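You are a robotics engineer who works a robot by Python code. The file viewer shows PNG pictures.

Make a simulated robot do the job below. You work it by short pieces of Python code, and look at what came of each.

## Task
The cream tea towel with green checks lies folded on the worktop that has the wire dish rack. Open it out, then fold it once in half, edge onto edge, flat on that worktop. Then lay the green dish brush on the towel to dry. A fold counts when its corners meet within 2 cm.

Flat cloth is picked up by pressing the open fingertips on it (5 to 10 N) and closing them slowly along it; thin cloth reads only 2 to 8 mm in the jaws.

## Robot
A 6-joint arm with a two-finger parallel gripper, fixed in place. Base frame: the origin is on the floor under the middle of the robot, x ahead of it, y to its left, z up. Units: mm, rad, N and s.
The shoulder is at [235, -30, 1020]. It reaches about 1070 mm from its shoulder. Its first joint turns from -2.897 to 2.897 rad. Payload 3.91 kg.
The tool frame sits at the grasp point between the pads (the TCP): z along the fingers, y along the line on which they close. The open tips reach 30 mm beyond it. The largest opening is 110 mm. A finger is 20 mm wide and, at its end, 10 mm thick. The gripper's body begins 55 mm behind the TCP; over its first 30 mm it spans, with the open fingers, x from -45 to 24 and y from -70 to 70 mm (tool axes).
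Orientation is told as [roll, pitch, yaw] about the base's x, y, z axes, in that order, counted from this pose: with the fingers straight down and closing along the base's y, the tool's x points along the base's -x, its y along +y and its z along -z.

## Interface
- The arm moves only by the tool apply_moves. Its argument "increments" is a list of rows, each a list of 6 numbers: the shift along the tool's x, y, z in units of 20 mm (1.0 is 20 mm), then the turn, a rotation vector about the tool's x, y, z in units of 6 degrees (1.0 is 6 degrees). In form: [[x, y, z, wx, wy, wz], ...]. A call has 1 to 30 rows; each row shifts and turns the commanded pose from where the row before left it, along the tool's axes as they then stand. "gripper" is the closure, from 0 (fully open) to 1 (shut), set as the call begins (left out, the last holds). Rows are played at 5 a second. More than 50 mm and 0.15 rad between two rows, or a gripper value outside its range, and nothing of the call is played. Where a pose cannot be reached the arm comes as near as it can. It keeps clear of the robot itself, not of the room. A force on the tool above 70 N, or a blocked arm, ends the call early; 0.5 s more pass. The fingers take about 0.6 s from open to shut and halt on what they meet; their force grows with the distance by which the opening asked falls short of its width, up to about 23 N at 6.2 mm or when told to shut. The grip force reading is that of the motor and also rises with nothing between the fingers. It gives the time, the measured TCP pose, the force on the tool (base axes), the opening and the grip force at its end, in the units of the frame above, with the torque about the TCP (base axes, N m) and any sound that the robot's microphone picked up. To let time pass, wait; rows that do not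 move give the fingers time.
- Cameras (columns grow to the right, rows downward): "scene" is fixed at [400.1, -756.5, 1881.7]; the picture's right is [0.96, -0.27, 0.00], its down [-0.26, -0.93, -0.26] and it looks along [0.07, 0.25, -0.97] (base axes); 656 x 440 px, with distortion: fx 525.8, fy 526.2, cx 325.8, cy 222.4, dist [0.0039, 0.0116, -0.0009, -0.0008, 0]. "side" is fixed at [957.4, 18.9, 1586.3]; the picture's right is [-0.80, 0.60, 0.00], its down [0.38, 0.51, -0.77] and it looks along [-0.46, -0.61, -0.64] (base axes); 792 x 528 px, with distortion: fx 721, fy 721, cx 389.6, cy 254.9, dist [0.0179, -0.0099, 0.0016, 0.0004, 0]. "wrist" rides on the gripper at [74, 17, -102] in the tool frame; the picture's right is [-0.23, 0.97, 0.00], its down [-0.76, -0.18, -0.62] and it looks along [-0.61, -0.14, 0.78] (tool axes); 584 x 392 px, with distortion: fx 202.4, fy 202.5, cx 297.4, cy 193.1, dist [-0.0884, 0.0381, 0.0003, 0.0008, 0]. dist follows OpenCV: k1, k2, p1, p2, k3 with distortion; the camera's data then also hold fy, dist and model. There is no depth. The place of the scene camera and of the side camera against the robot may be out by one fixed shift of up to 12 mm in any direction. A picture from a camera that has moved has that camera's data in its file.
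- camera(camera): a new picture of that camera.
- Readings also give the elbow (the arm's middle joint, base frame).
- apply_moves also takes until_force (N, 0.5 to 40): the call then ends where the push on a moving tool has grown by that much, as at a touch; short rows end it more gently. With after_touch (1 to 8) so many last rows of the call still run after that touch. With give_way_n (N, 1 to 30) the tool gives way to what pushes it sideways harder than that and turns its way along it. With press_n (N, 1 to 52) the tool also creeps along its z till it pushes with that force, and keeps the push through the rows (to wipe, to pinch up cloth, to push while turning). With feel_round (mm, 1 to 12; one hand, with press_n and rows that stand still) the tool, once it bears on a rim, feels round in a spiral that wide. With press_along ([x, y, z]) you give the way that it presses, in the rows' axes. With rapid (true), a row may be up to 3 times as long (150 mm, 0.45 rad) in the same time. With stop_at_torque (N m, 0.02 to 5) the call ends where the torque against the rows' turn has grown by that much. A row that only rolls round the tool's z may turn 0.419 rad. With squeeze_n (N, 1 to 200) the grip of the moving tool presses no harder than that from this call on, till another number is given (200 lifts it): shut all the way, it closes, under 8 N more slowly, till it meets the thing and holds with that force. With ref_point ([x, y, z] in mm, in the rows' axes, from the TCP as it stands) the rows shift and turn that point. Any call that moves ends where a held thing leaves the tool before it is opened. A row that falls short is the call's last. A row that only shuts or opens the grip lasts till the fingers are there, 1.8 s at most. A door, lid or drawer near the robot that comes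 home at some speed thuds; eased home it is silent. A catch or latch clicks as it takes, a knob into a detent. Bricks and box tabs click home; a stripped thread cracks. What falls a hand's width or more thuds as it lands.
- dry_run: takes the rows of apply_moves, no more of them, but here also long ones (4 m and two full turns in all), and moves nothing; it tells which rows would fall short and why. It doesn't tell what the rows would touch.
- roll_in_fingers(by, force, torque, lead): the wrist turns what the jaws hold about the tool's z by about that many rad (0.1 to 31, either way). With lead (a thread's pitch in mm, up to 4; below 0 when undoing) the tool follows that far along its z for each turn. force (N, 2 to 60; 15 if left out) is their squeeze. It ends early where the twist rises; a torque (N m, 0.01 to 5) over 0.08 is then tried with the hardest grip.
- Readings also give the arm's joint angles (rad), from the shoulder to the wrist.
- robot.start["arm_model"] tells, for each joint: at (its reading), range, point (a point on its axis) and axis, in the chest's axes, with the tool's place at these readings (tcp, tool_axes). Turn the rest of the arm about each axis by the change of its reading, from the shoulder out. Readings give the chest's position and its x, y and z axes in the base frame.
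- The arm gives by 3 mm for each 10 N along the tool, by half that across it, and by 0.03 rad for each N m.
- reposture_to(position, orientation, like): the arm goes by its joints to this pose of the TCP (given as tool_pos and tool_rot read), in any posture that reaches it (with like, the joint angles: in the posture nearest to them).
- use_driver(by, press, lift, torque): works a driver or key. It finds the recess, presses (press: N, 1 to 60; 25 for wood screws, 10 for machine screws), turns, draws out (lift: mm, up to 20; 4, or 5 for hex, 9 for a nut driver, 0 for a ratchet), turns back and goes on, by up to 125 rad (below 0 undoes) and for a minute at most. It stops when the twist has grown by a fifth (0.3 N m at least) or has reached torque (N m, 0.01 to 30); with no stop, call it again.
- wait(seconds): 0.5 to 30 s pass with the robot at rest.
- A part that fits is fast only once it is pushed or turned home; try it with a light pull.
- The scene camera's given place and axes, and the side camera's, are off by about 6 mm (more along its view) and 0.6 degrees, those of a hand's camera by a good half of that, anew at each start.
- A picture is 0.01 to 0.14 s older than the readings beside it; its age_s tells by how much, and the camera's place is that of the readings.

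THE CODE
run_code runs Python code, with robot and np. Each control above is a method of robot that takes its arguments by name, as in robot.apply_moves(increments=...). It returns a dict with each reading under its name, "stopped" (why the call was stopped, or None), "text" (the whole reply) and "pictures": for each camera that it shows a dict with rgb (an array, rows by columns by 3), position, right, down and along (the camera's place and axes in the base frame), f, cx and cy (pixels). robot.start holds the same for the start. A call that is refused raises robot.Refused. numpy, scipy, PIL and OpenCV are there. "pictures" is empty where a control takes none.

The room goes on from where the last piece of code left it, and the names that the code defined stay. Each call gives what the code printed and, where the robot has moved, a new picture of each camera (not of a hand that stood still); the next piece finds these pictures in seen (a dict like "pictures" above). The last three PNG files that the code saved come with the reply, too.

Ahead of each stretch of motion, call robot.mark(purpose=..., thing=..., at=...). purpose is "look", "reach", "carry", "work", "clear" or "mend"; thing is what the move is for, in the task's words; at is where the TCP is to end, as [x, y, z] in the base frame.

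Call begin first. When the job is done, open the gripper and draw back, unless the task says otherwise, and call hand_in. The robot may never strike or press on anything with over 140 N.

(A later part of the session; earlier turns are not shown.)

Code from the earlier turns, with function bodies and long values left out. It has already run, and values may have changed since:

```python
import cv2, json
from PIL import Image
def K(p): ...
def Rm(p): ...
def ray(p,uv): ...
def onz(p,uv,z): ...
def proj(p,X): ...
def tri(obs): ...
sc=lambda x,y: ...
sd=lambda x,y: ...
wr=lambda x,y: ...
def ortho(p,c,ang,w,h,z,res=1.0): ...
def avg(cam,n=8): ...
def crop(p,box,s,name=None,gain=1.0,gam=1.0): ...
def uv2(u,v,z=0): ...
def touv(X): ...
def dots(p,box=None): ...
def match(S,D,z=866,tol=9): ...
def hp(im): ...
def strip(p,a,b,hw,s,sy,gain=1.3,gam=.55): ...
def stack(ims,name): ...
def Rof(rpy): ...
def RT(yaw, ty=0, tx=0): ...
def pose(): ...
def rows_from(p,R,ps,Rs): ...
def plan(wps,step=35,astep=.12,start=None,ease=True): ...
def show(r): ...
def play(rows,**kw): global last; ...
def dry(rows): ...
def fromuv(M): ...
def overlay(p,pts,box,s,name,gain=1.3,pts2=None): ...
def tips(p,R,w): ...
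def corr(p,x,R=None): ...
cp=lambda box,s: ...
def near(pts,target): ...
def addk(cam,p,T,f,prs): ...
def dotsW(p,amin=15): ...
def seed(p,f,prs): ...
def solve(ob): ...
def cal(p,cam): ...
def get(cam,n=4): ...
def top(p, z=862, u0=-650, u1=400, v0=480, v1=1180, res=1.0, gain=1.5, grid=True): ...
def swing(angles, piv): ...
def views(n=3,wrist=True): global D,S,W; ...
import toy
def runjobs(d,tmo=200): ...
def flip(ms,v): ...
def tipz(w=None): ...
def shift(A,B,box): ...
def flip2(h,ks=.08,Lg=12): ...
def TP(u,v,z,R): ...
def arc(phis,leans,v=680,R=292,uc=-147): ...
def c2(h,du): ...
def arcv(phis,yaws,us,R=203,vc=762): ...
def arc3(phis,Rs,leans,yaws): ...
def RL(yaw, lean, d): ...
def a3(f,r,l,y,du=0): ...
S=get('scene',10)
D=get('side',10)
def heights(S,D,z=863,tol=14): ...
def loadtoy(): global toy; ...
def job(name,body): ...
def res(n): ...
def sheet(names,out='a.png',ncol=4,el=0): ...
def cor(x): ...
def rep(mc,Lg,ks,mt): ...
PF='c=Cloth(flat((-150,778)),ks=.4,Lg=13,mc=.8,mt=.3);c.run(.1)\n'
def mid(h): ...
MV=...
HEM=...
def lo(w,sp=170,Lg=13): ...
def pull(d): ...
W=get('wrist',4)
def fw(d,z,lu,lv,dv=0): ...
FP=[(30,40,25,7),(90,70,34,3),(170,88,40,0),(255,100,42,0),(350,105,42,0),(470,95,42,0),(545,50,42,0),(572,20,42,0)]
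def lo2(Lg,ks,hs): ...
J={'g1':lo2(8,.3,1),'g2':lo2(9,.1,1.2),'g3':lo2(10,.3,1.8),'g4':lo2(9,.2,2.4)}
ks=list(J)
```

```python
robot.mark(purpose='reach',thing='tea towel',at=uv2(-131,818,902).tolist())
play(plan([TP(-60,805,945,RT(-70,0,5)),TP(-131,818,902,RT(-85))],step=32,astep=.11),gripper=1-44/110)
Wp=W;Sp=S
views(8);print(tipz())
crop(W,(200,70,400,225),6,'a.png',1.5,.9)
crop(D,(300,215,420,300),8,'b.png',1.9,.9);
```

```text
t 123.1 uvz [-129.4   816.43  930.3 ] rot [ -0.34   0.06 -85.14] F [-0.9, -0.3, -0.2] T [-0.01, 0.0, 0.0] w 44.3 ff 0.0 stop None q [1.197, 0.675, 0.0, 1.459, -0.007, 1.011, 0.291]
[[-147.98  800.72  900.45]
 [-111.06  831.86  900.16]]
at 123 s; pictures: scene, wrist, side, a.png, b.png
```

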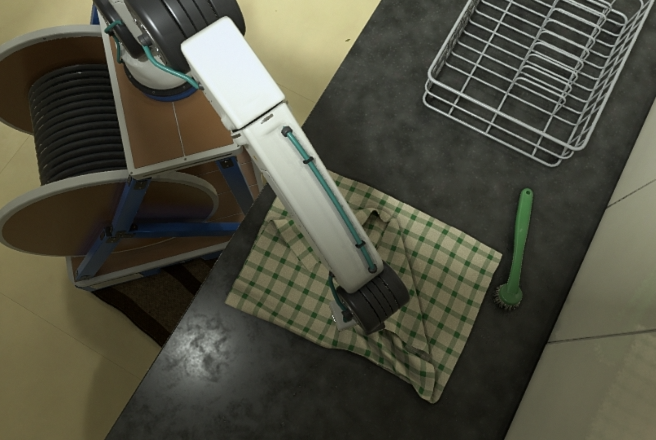

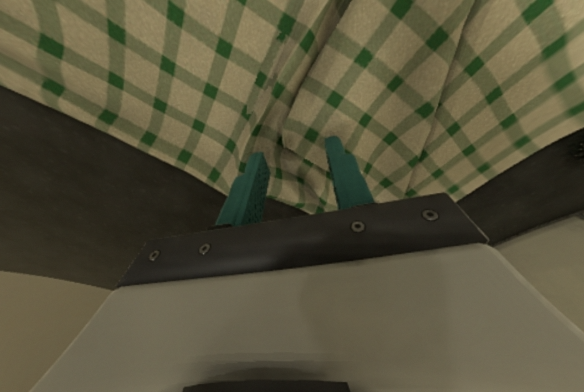

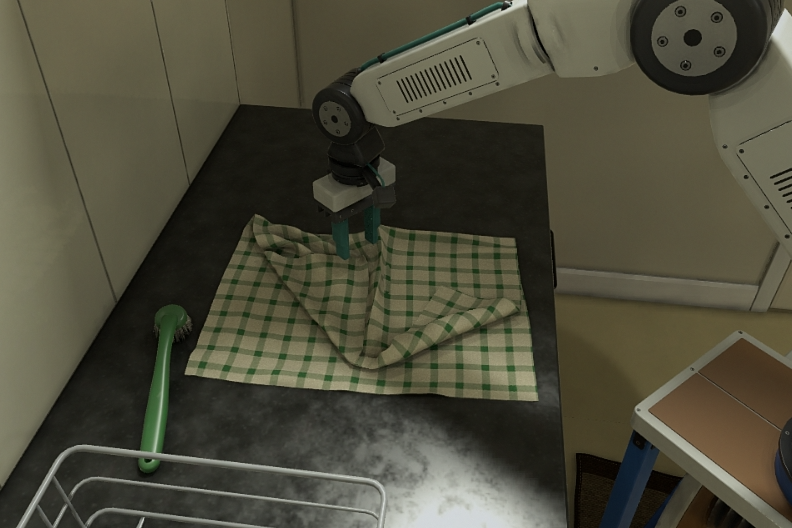

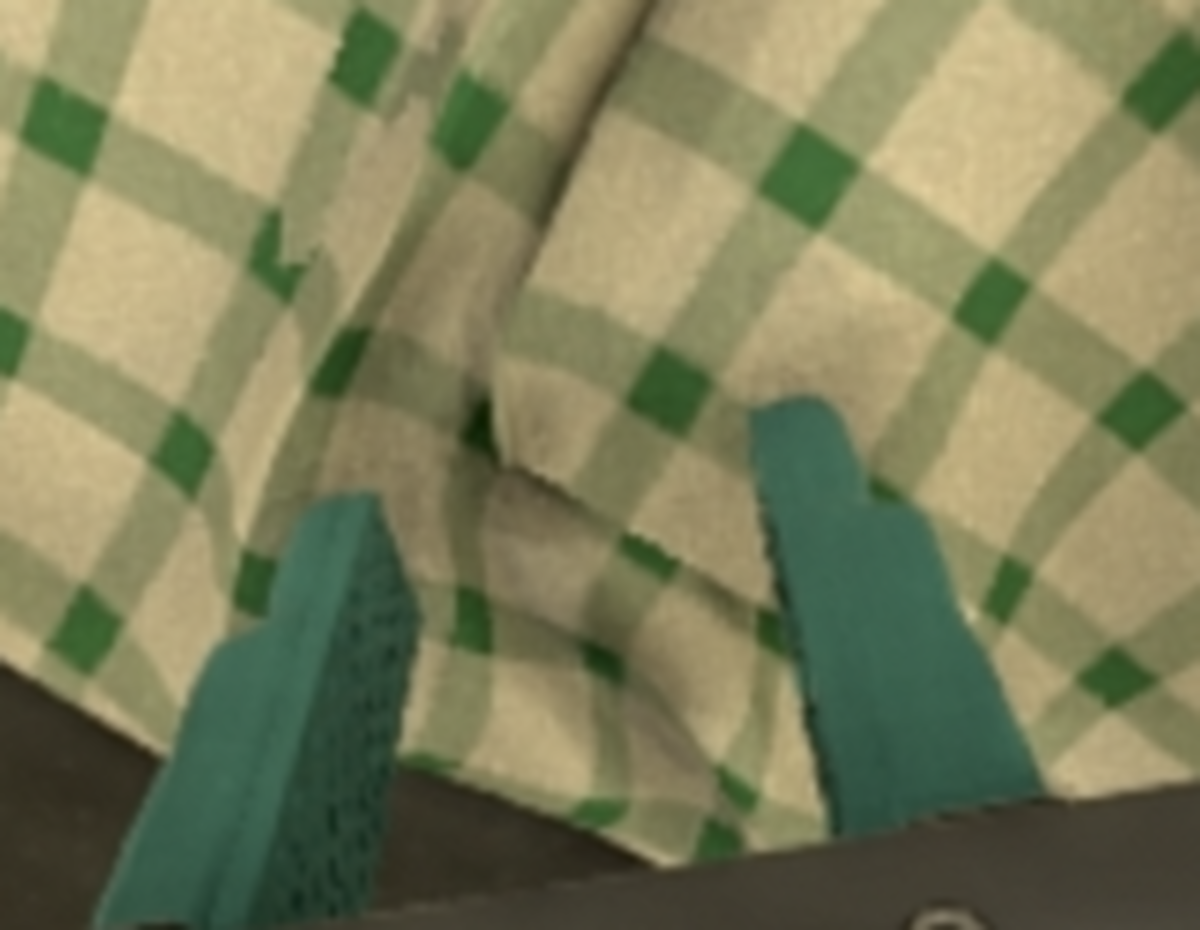

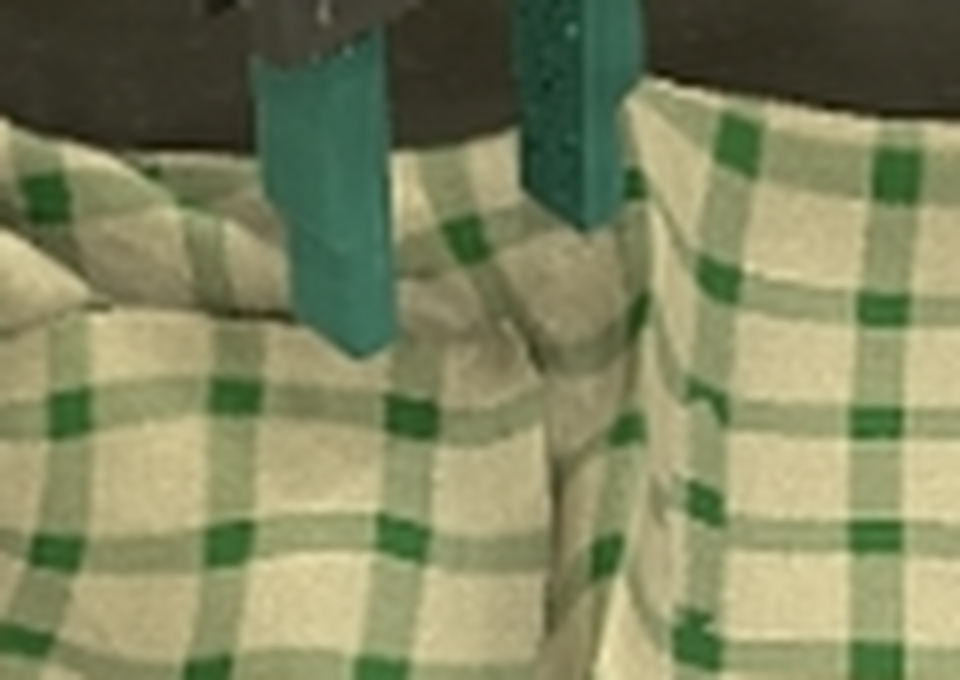

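```python
fw_=cp((200,70),6);fd_=cp((300,215),8)
so=lambda u,v,z=870:proj(Sp,uv2(u,v,z))[0]
pts={'corner':((505,462),(505,318),None),'flap1':((670,390),(412,416),(-119,823)),'flap(-85,819)':((808,176),(405,545),(-85,819)),'A':((480,425),None,(-138,807)),'B':((255,585),None,(-166,789)),'ridge':((340,362),(627,428),(-134,783)),
'C':((473,620),None,(-162,822)),'D':((603,660),None,(-164,846)),'E':((648,555),None,(-139,836)),'F':((775,630),None,(-141,865)),'flap(-82,851)':((992,302),(226,545),(-82,851))}
for k,(w_,d_,s_) in pts.items():
    o=[(W,fw_(*w_))]+([(D,fd_(*d_))] if d_ else [])+([(Sp,so(*s_))] if s_ else [])
    X,e=tri(o);print(k,touv(X),np.round(e,1))
print(touv(tri([(W,fw_(505,462)),(Sp,so(-140,812))])[0]),touv(tri([(W,fw_(505,462)),(Wp,proj(Wp,uv2(-152,815,870))[0])])[0]))
print([touv(onz(W,fw_(505,462),z)) for z in (865,870,875,880)])
```

```text
corner [-136.25  808.27  881.43] [0.6 0.6]
flap1 [-118.75  823.14  869.95] [0.8 0.9 0.3]
flap(-85,819) [-85.17 818.95 868.5 ] [0.7 0.4 0.4]
A [-138.44  805.62  869.41] [1.4 1.4]
B [-167.75  788.92  890.52] [0.5 0.5]
ridge [-136.98  783.92  862.97] [7.9 5.3 3.9]
C [-162.93  820.94  876.18] [1. 1.]
D [-163.72  845.86  864.49] [0.3 0.3]
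E [-139.47  835.66  872.98] [0.2 0.2]
F [-141.    864.67  865.26] [0.7 0.7]
flap(-82,851) [-81.98 851.22 866.95] [1.1 1.1 0.5]
[-140.49  811.02  870.93] [-135.9   808.23  881.66]
[array([-143.51,  811.5 ,  865.  ]), array([-141.28,  810.32,  870.  ]), array([-139.04,  809.14,  875.  ]), array([-136.81,  807.97,  880.  ])]
at 123 s; pictures: none, as the robot has not moved
```

```python
play(plan([TP(-128,815,885,RT(-79)),TP(-128.5,815,872.5,RT(-77))],step=10),gripper=1-30/110);print(tipz())
W=get('wrist',6);D=get('side',6)
Image.fromarray(np.hstack([crop(W,(245,95,355,222),6,None,1.7,.9),crop(D,(335,222,400,285),12.095,None,1.9,.9)[:762]])).save('a.png')
```

```text
t 124.4 uvz [-129.4   815.44  903.5 ] rot [  0.     0.   -77.29] F [0.1, 0.2, 0.6] T [0.01, -0.02, -0.04] w 30.2 ff 0.0 stop None q [1.197, 0.703, 0.0, 1.48, 0.0, 0.958, 0.148]
[[-143.86  806.3   873.5 ]
 [-114.95  824.57  873.5 ]]
at 124 s; pictures: scene, wrist, side, a.png
```

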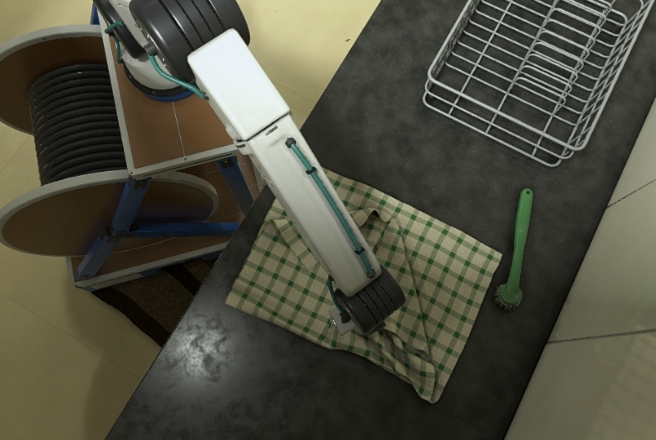

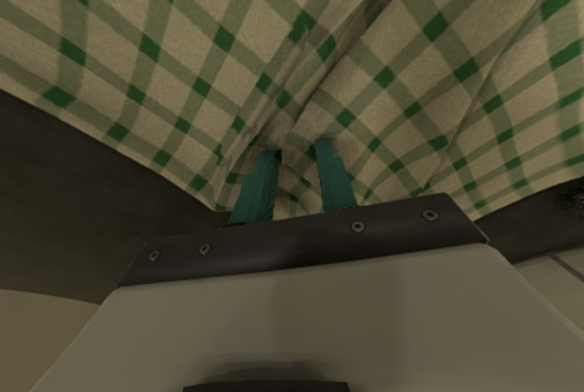

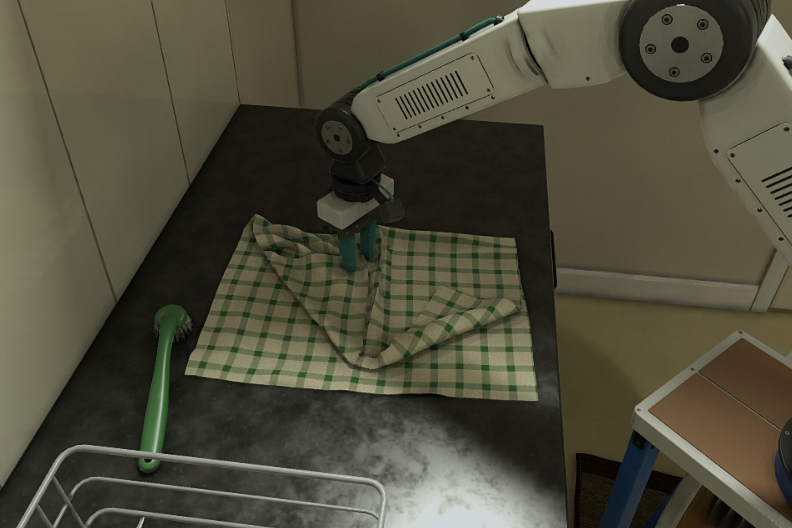

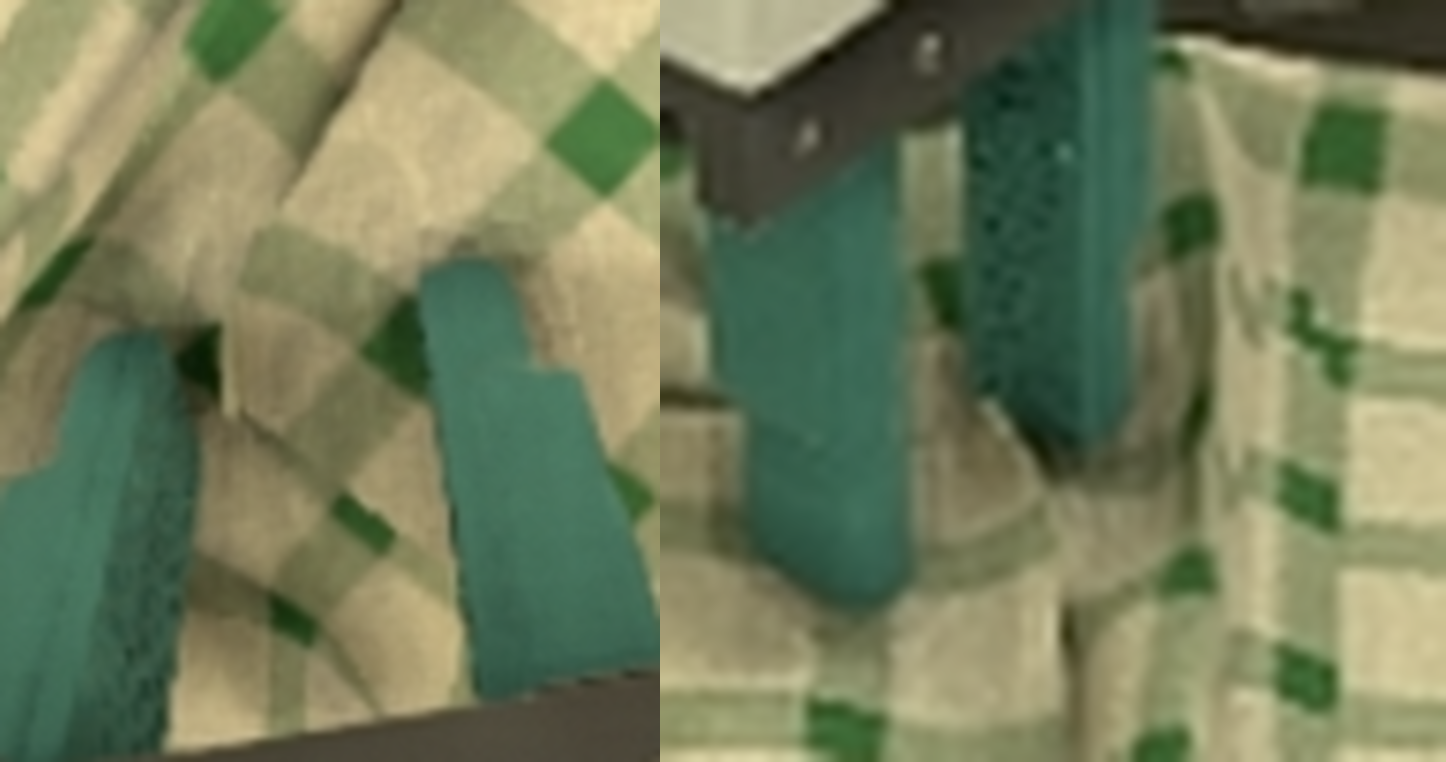

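```python
play([[0,0,.13,0,0,0],[0]*6]);print(tipz())
play(np.zeros((2,6)),gripper=1-12/110,squeeze_n=200)
Wm=get('wrist',3)
play(np.zeros((4,6)),gripper=1);print(tipz())
W=get('wrist',4)
Image.fromarray(np.hstack([crop(Wm,(245,95,355,222),6,None,1.7,.9),crop(W,(245,95,355,222),6,None,1.7,.9)])).save('a.png')
```

```text
t 124.9 uvz [-130.74  814.94  901.3 ] rot [  0.     0.   -77.29] F [-1.2, -0.1, 0.4] T [-0.03, -0.01, 0.01] w 30.2 ff 0.1 stop None q [1.199, 0.703, 0.0, 1.484, 0.0, 0.955, 0.148]
[[-145.2   805.81  871.3 ]
 [-116.29  824.08  871.3 ]]
t 127.1 uvz [-130.04  814.66  901.1 ] rot [  0.     0.11 -77.29] F [0.5, -0.1, 0.3] T [-0.02, -0.02, 0.0] w 9.9 ff 0.1 stop None q [1.199, 0.705, 0.0, 1.482, 0.0, 0.955, 0.148]
t 132.9 uvz [-130.18  814.8   900.9 ] rot [  0.     0.11 -77.29] F [-0.2, 0.7, 0.2] T [0.0, -0.01, 0.0] w 1.9 ff 4.3 stop None q [1.199, 0.707, 0.0, 1.48, 0.0, 0.955, 0.148]
[[-132.64  813.17  870.9 ]
 [-127.65  816.32  870.9 ]]
at 133 s; pictures: scene, wrist, side, a.png
```

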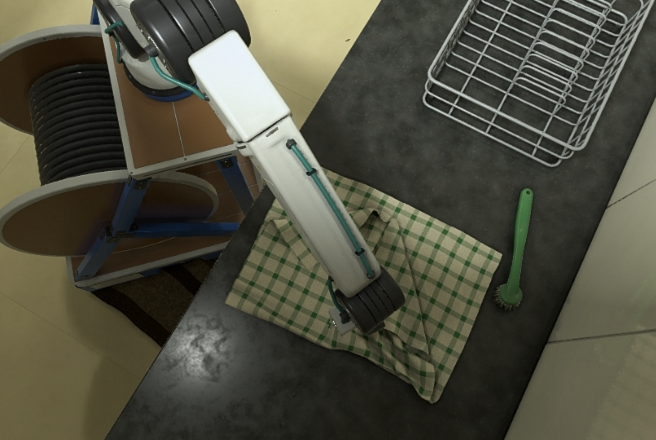

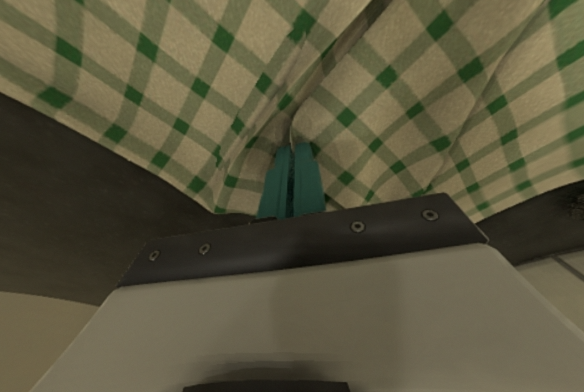

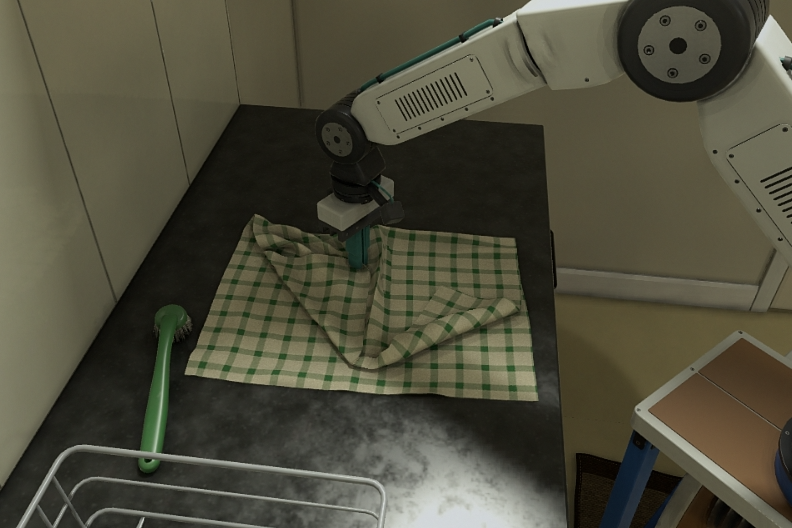

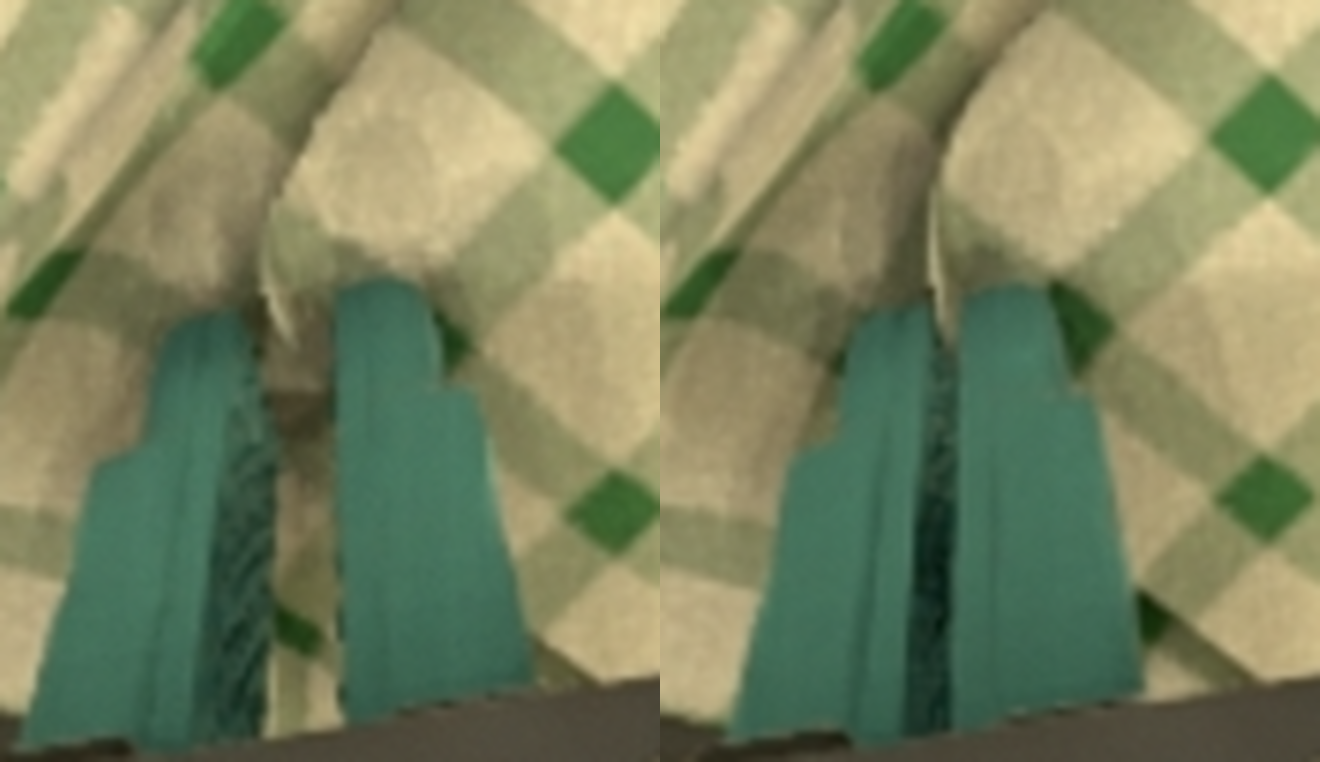

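```python
robot.mark(purpose='work',thing='tea towel',at=uv2(103,995,902).tolist())
play(np.zeros((1,6)),gripper=1)
wps=[TP(-124,822,905,RT(-77)),TP(-106,842,945,RT(-76,0,2)),TP(-62,888,983,RT(-73,0,6)),TP(0,940,972,RT(-69,0,11)),TP(50,974,930,RT(-65,0,14)),TP(80,988,898,RT(-63,0,15))]
rows=plan(wps,step=26);dry(rows);play(rows)
views(6)
stack([top(S,864,-380,280,490,1100,res=.75)],'a.png')
```

```text
t 133.2 uvz [-130.18  814.8   900.8 ] rot [  0.     0.11 -77.29] F [-0.4, -0.8, 0.5] T [-0.03, -0.01, -0.01] w 1.9 ff 3.9 stop None q [1.199, 0.707, 0.0, 1.48, 0.0, 0.955, 0.148]
every row is in reach
t 137.1 uvz [ 86.55 988.96 927.  ] rot [-14.9   -0.23 -62.57] F [0.1, -0.2, 0.7] T [0.04, -0.01, -0.02] w 1.9 ff 4.2 stop None q [0.796, 1.042, 0.0, 0.803, -0.253, 1.379, 0.356]
at 137 s; pictures: scene, wrist, side, a.png
```

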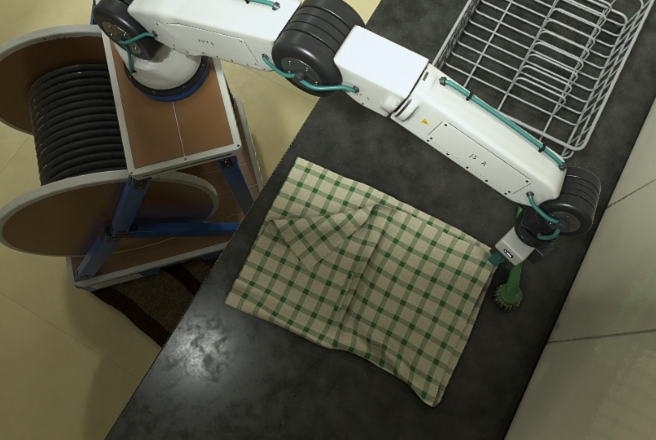

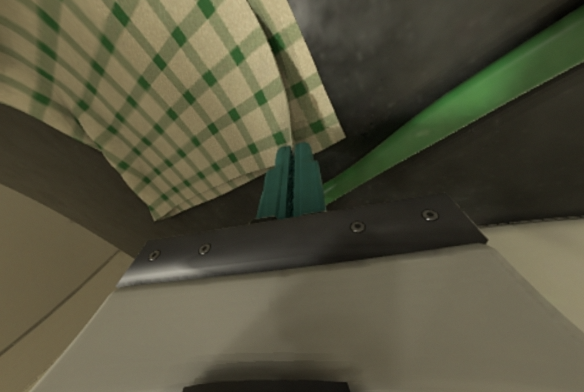

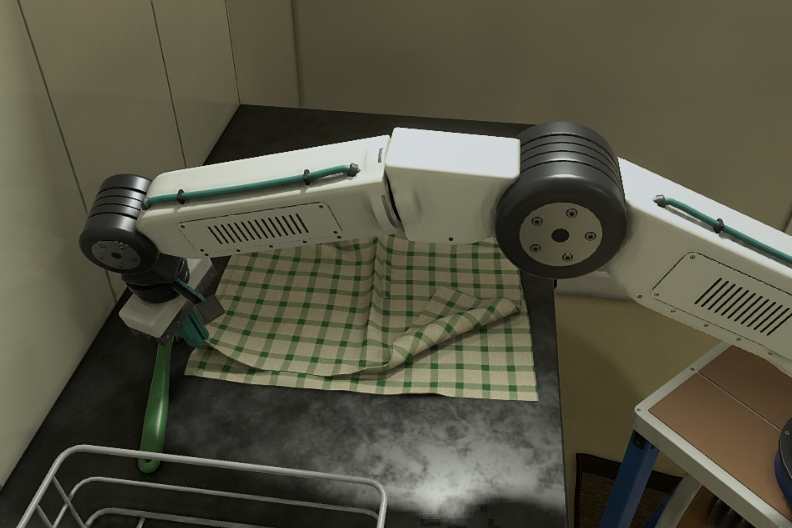

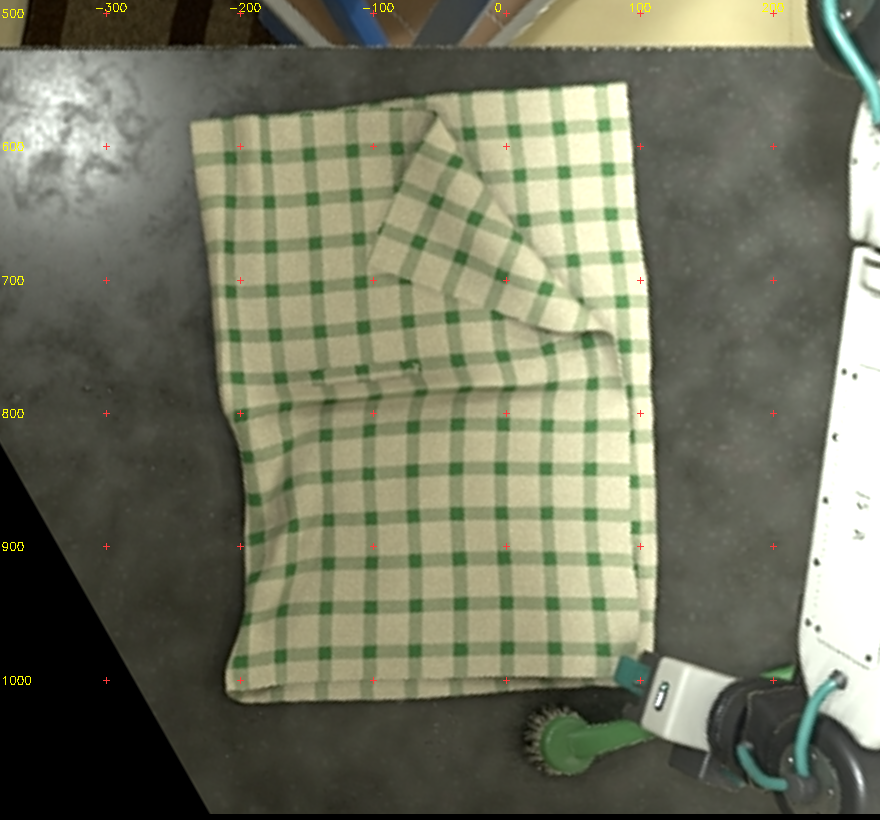

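```python
play(plan([TP(92,996,884,RT(-56,0,15)),TP(98,999,873,RT(-52,0,15))],step=10,astep=.06))
views(6)
Image.fromarray(np.hstack([top(S,862,-30,170,880,1060,res=.3),top(W,862,-30,170,880,1060,res=.3)])).save('a.png')
```

```text
t 138.5 uvz [ 107.76 1000.84  901.8 ] rot [-14.9    0.11 -52.31] F [0.2, -0.4, 0.1] T [0.03, 0.02, -0.02] w 1.9 ff 4.0 stop None q [0.766, 1.072, 0.0, 0.803, -0.265, 1.316, 0.222]
at 139 s; pictures: scene, wrist, side, a.png
```

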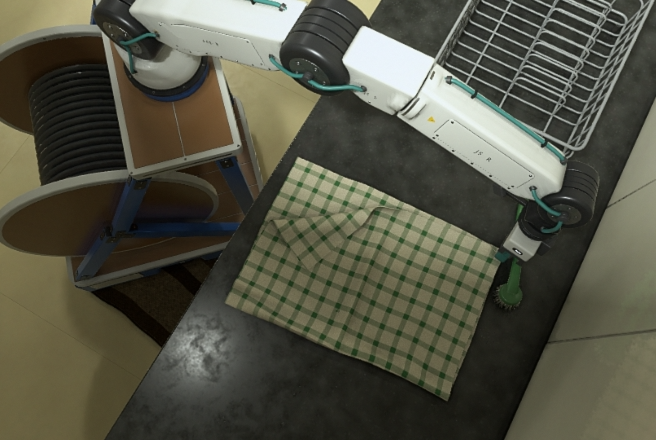

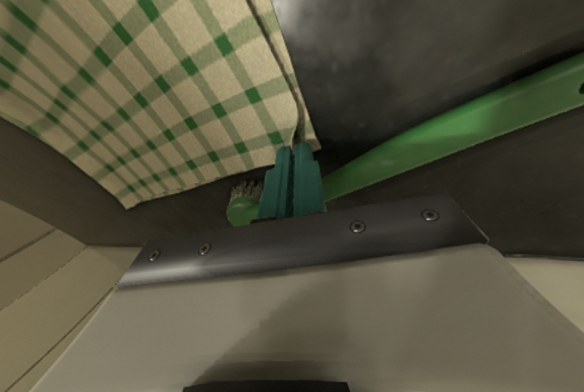

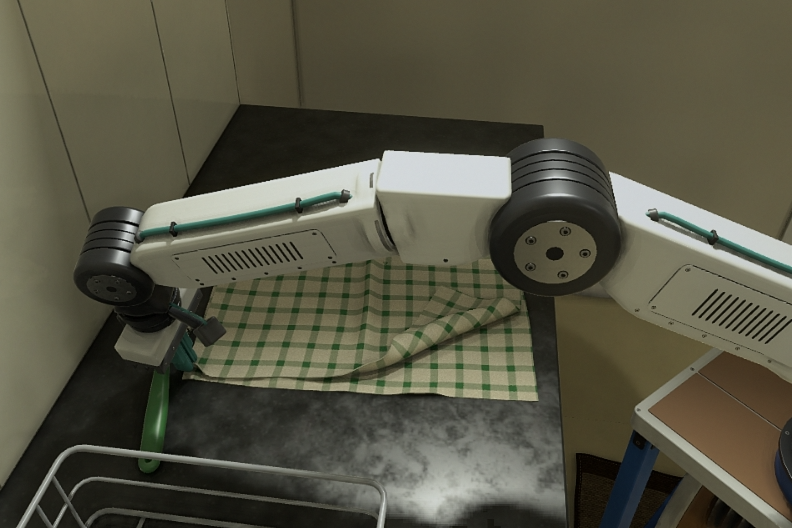

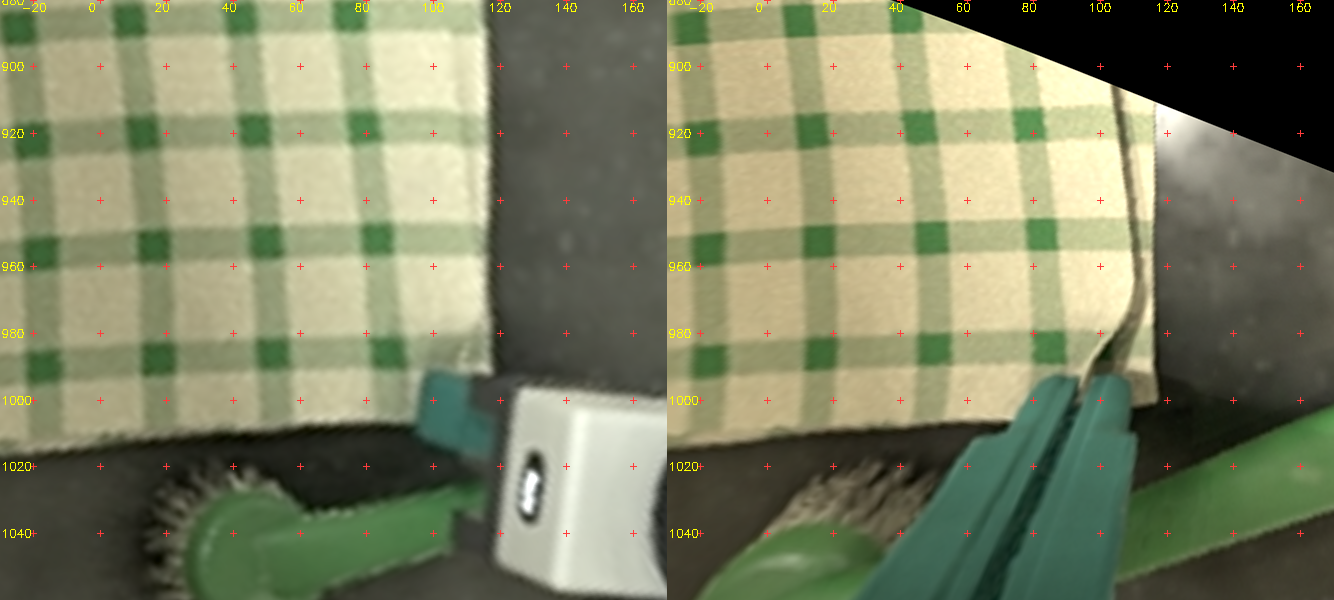

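```python
robot.mark(purpose='clear',thing='tea towel',at=uv2(110,900,975).tolist())
play([[0]*6,[0,0,-.1,0,0,0],[0,0,-.4,0,0,0]],gripper=1-16/110)
play(plan([TP(108,992,915,RT(-52,0,13)),TP(110,900,945,RT(-50,0,5))],step=30))
views(8)
stack([top(S,864,-300,200,520,1080,res=.55)],'a.png')
```

```text
t 139.9 uvz [ 110.03 1002.25  913.2 ] rot [-14.9    0.17 -52.54] F [-0.2, 0.0, 0.5] T [-0.01, -0.02, 0.01] w 16.0 ff 0.0 stop None q [0.764, 1.066, 0.0, 0.789, -0.264, 1.337, 0.22]
t 141.6 uvz [111.72 898.45 971.5 ] rot [ -5.1    0.17 -49.62] F [0.1, -1.0, -0.2] T [0.04, 0.02, 0.02] w 16.0 ff 0.0 stop None q [0.805, 0.695, 0.0, 1.321, -0.098, 1.134, 0.105]
at 142 s; pictures: scene, wrist, side, a.png
```

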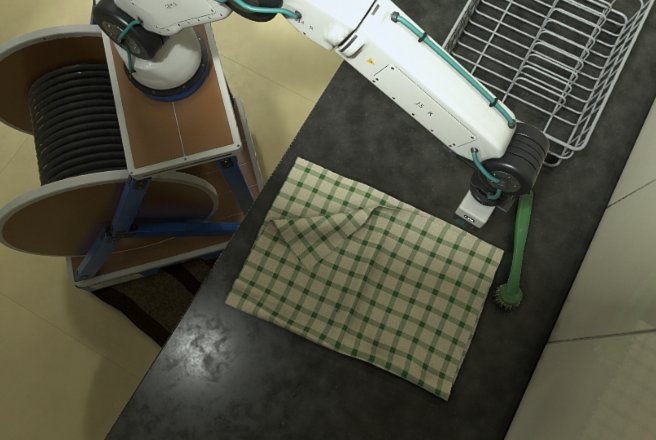

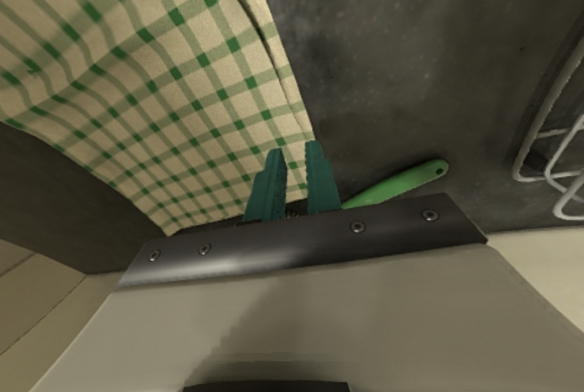

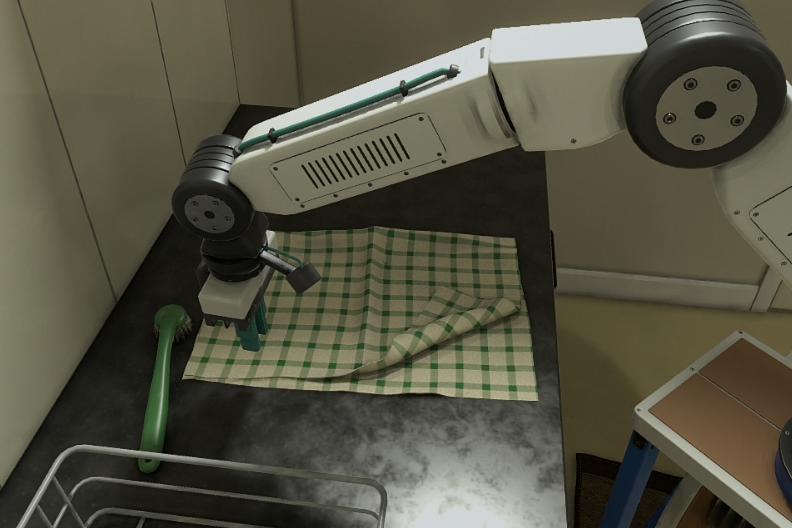

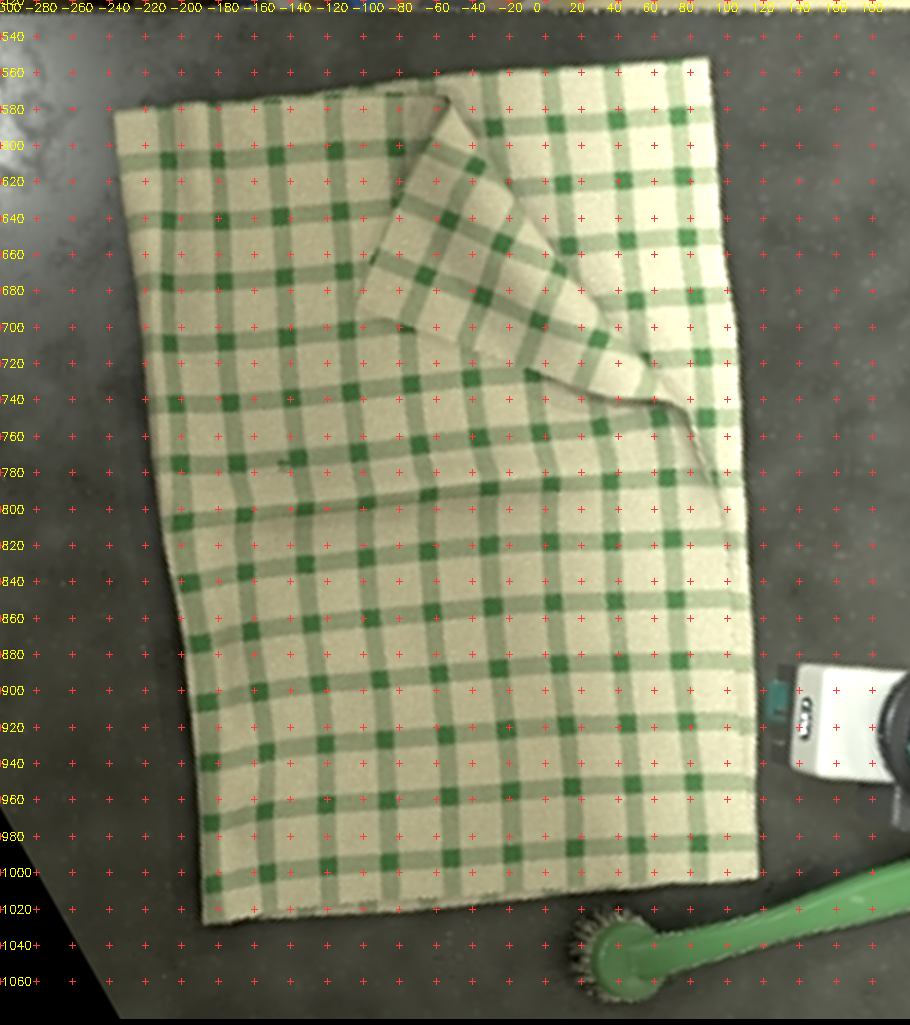

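```python
S=get('scene',10);D=get('side',10)
H=heights(S,D,z=868,tol=16)
im=top(S,866,-260,130,540,1040,res=.45,grid=False)
for u,v,z in H: cv2.putText(im,'%.0f'%(z-859),(int((u+260)/.45)+8,int((v-540)/.45)-6),0,.5,(200,0,0),2)
Image.fromarray(im).save('a.png')
crop(D,(350,270,545,385),7,'b.png',1.6,.9);
```

```text
at 142 s; pictures: a.png, b.png
```

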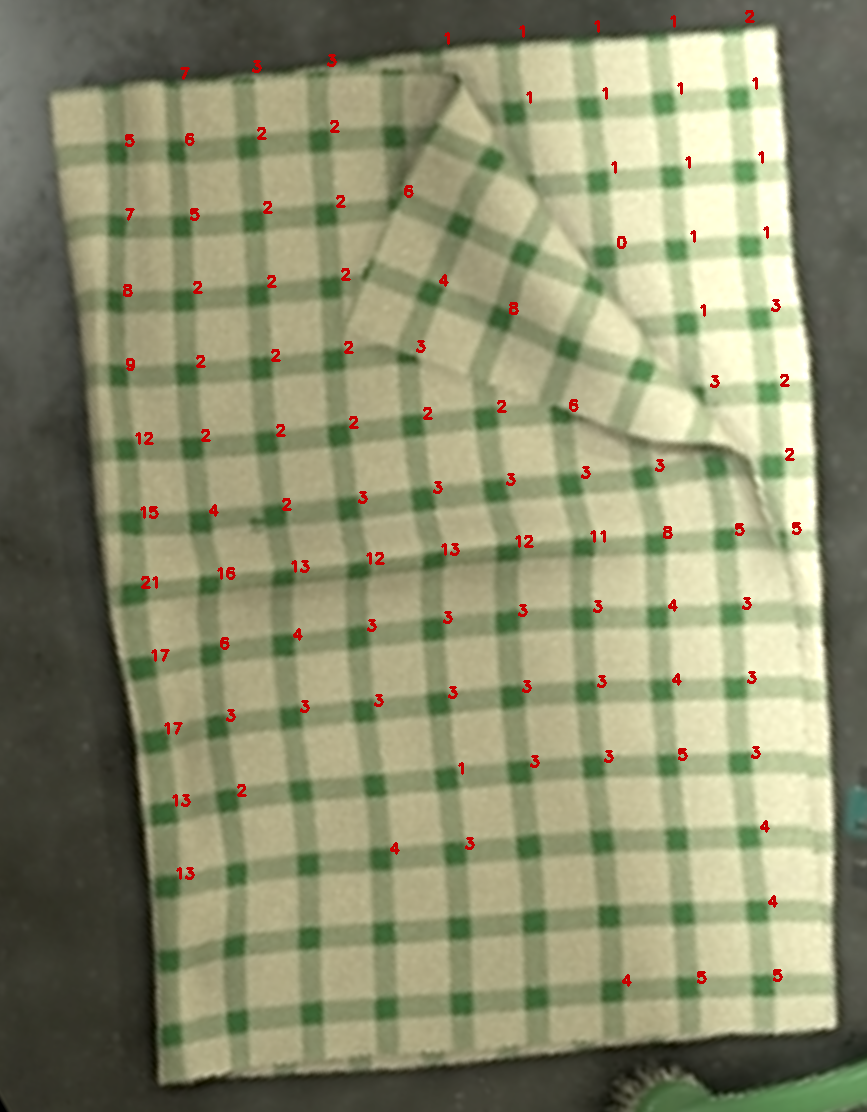

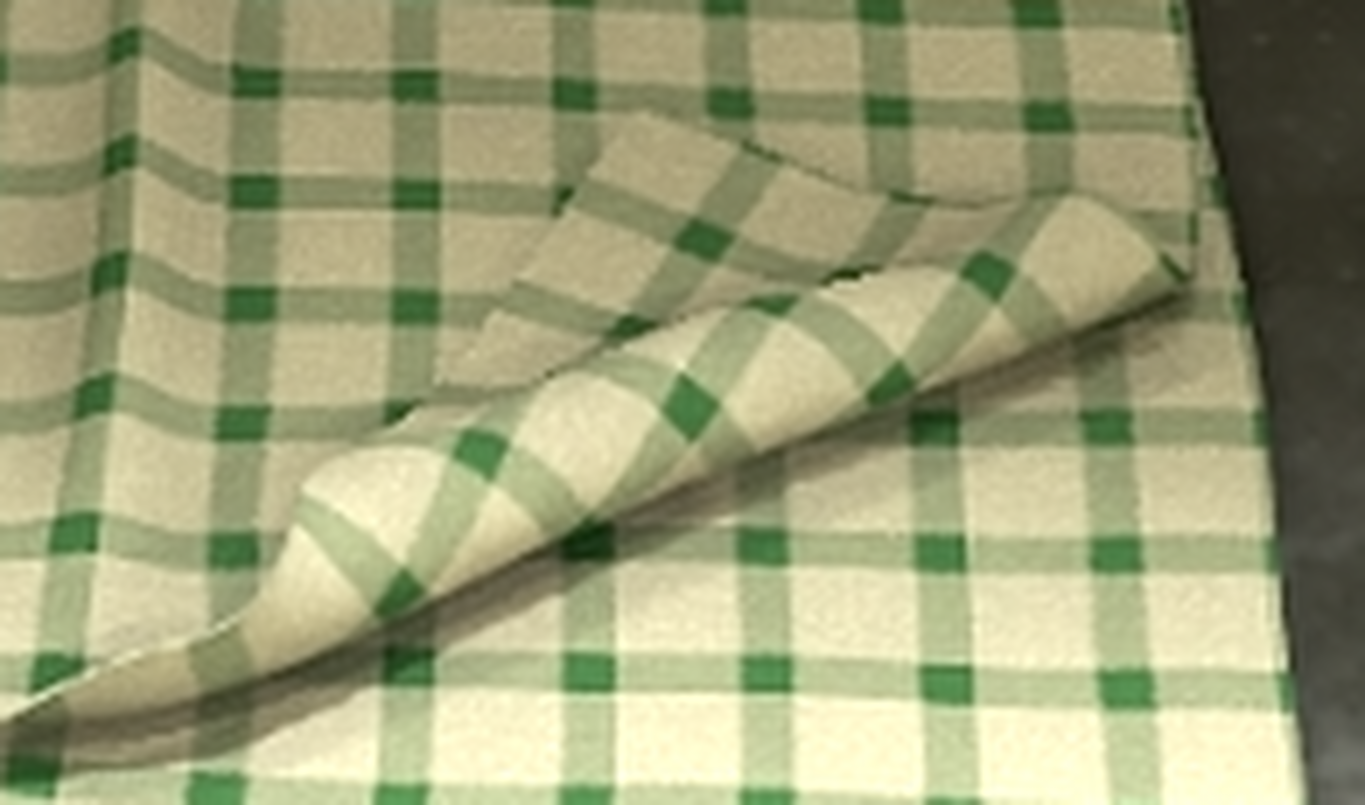

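```python
robot.mark(purpose='reach',thing='tea towel',at=uv2(-93,686,894).tolist())
Rc=RT(-17,0,-1.1)
play(plan([TP(-10,770,940,RT(-32)),TP(-85,692,900,Rc),TP(-93,686,872,Rc)],step=32),gripper=1-34/110,squeeze_n=200)
W=get('wrist',8);print(tipz())
stack([top(W,863,-150,-30,630,730,res=.13,gain=1.5)],'a.png')
```

```text
t 144.7 uvz [-92.7  687.52 905.6 ] rot [  1.2   -0.06 -17.07] F [-0.1, -0.4, 0.4] T [0.0, -0.02, 0.01] w 34.2 ff 0.0 stop None q [1.232, 0.456, 0.0, 1.911, 0.021, 0.792, -0.949]
[[-109.    696.19  875.21]
 [ -75.26  678.31  876.01]]
at 145 s; pictures: scene, wrist, side, a.png
```

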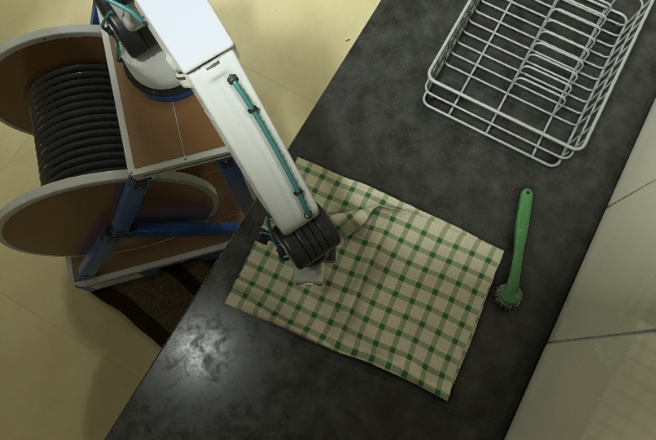

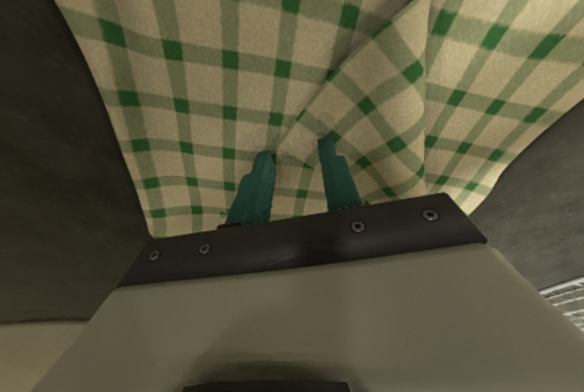

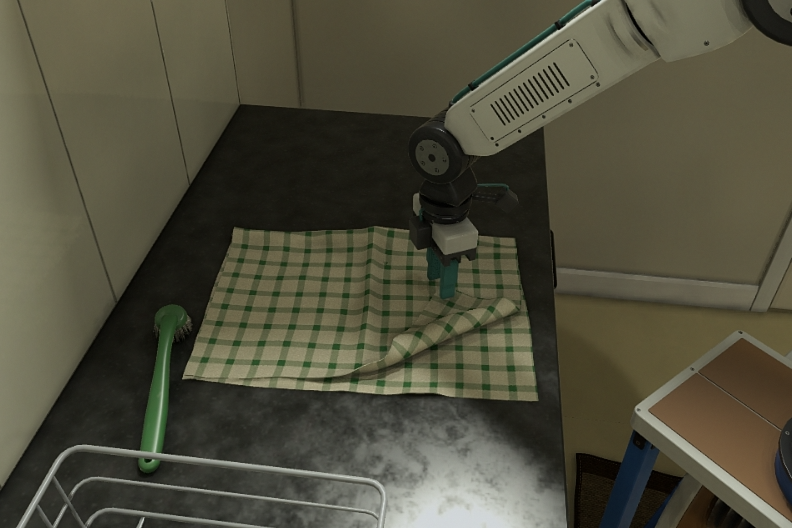

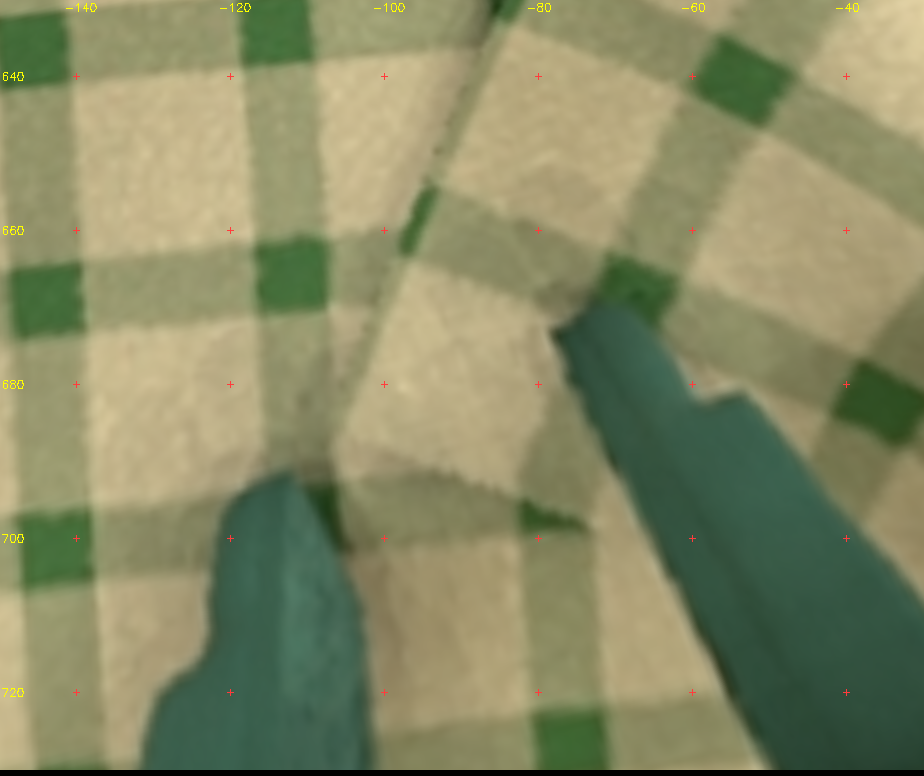

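```python
play(plan([TP(-96.5,680.3,867.5,Rc)],step=7,ease=False));print(tipz())
play([[0,0,.04,0,0,0]]*2+[[0,0,.025,0,0,0]]*12,until_force=1.8);print(tipz())
play(np.zeros((4,6)));print(tipz())
Wb=get('wrist',8)
crop(Wb,(235,95,365,200),8,'a.png',1.6,.9);
```

```text
t 145.7 uvz [-96.1  682.99 896.3 ] rot [  0.74  -0.06 -17.13] F [0.4, 0.6, 1.3] T [-0.03, 0.0, -0.02] w 34.2 ff 0.0 stop None q [1.243, 0.461, 0.0, 1.929, 0.014, 0.763, -0.956]
[[-112.62  691.77  866.05]
 [ -78.85  673.91  866.55]]
t 147.4 uvz [-96.03 680.1  893.2 ] rot [  0.74  -0.06 -17.13] F [-1.1, 0.5, 0.9] T [0.02, 0.01, 0.03] w 34.2 ff 0.0 stop stopped in row 6: the force on the tool changed by as much as was asked; the commanded pose now lies on the row's line, as far along as the tool got q [1.244, 0.463, 0.0, 1.934, 0.014, 0.756, -0.956]
[[-112.55  688.87  862.95]
 [ -78.78  671.01  863.45]]
t 148.3 uvz [-96.03 680.1  893.2 ] rot [  0.74  -0.06 -17.13] F [-0.1, -0.2, 0.9] T [0.05, 0.01, -0.01] w 34.2 ff 0.0 stop None q [1.244, 0.463, 0.0, 1.934, 0.014, 0.756, -0.956]
[[-112.55  688.87  862.95]
 [ -78.78  671.01  863.45]]
at 148 s; pictures: scene, wrist, side, a.png
```

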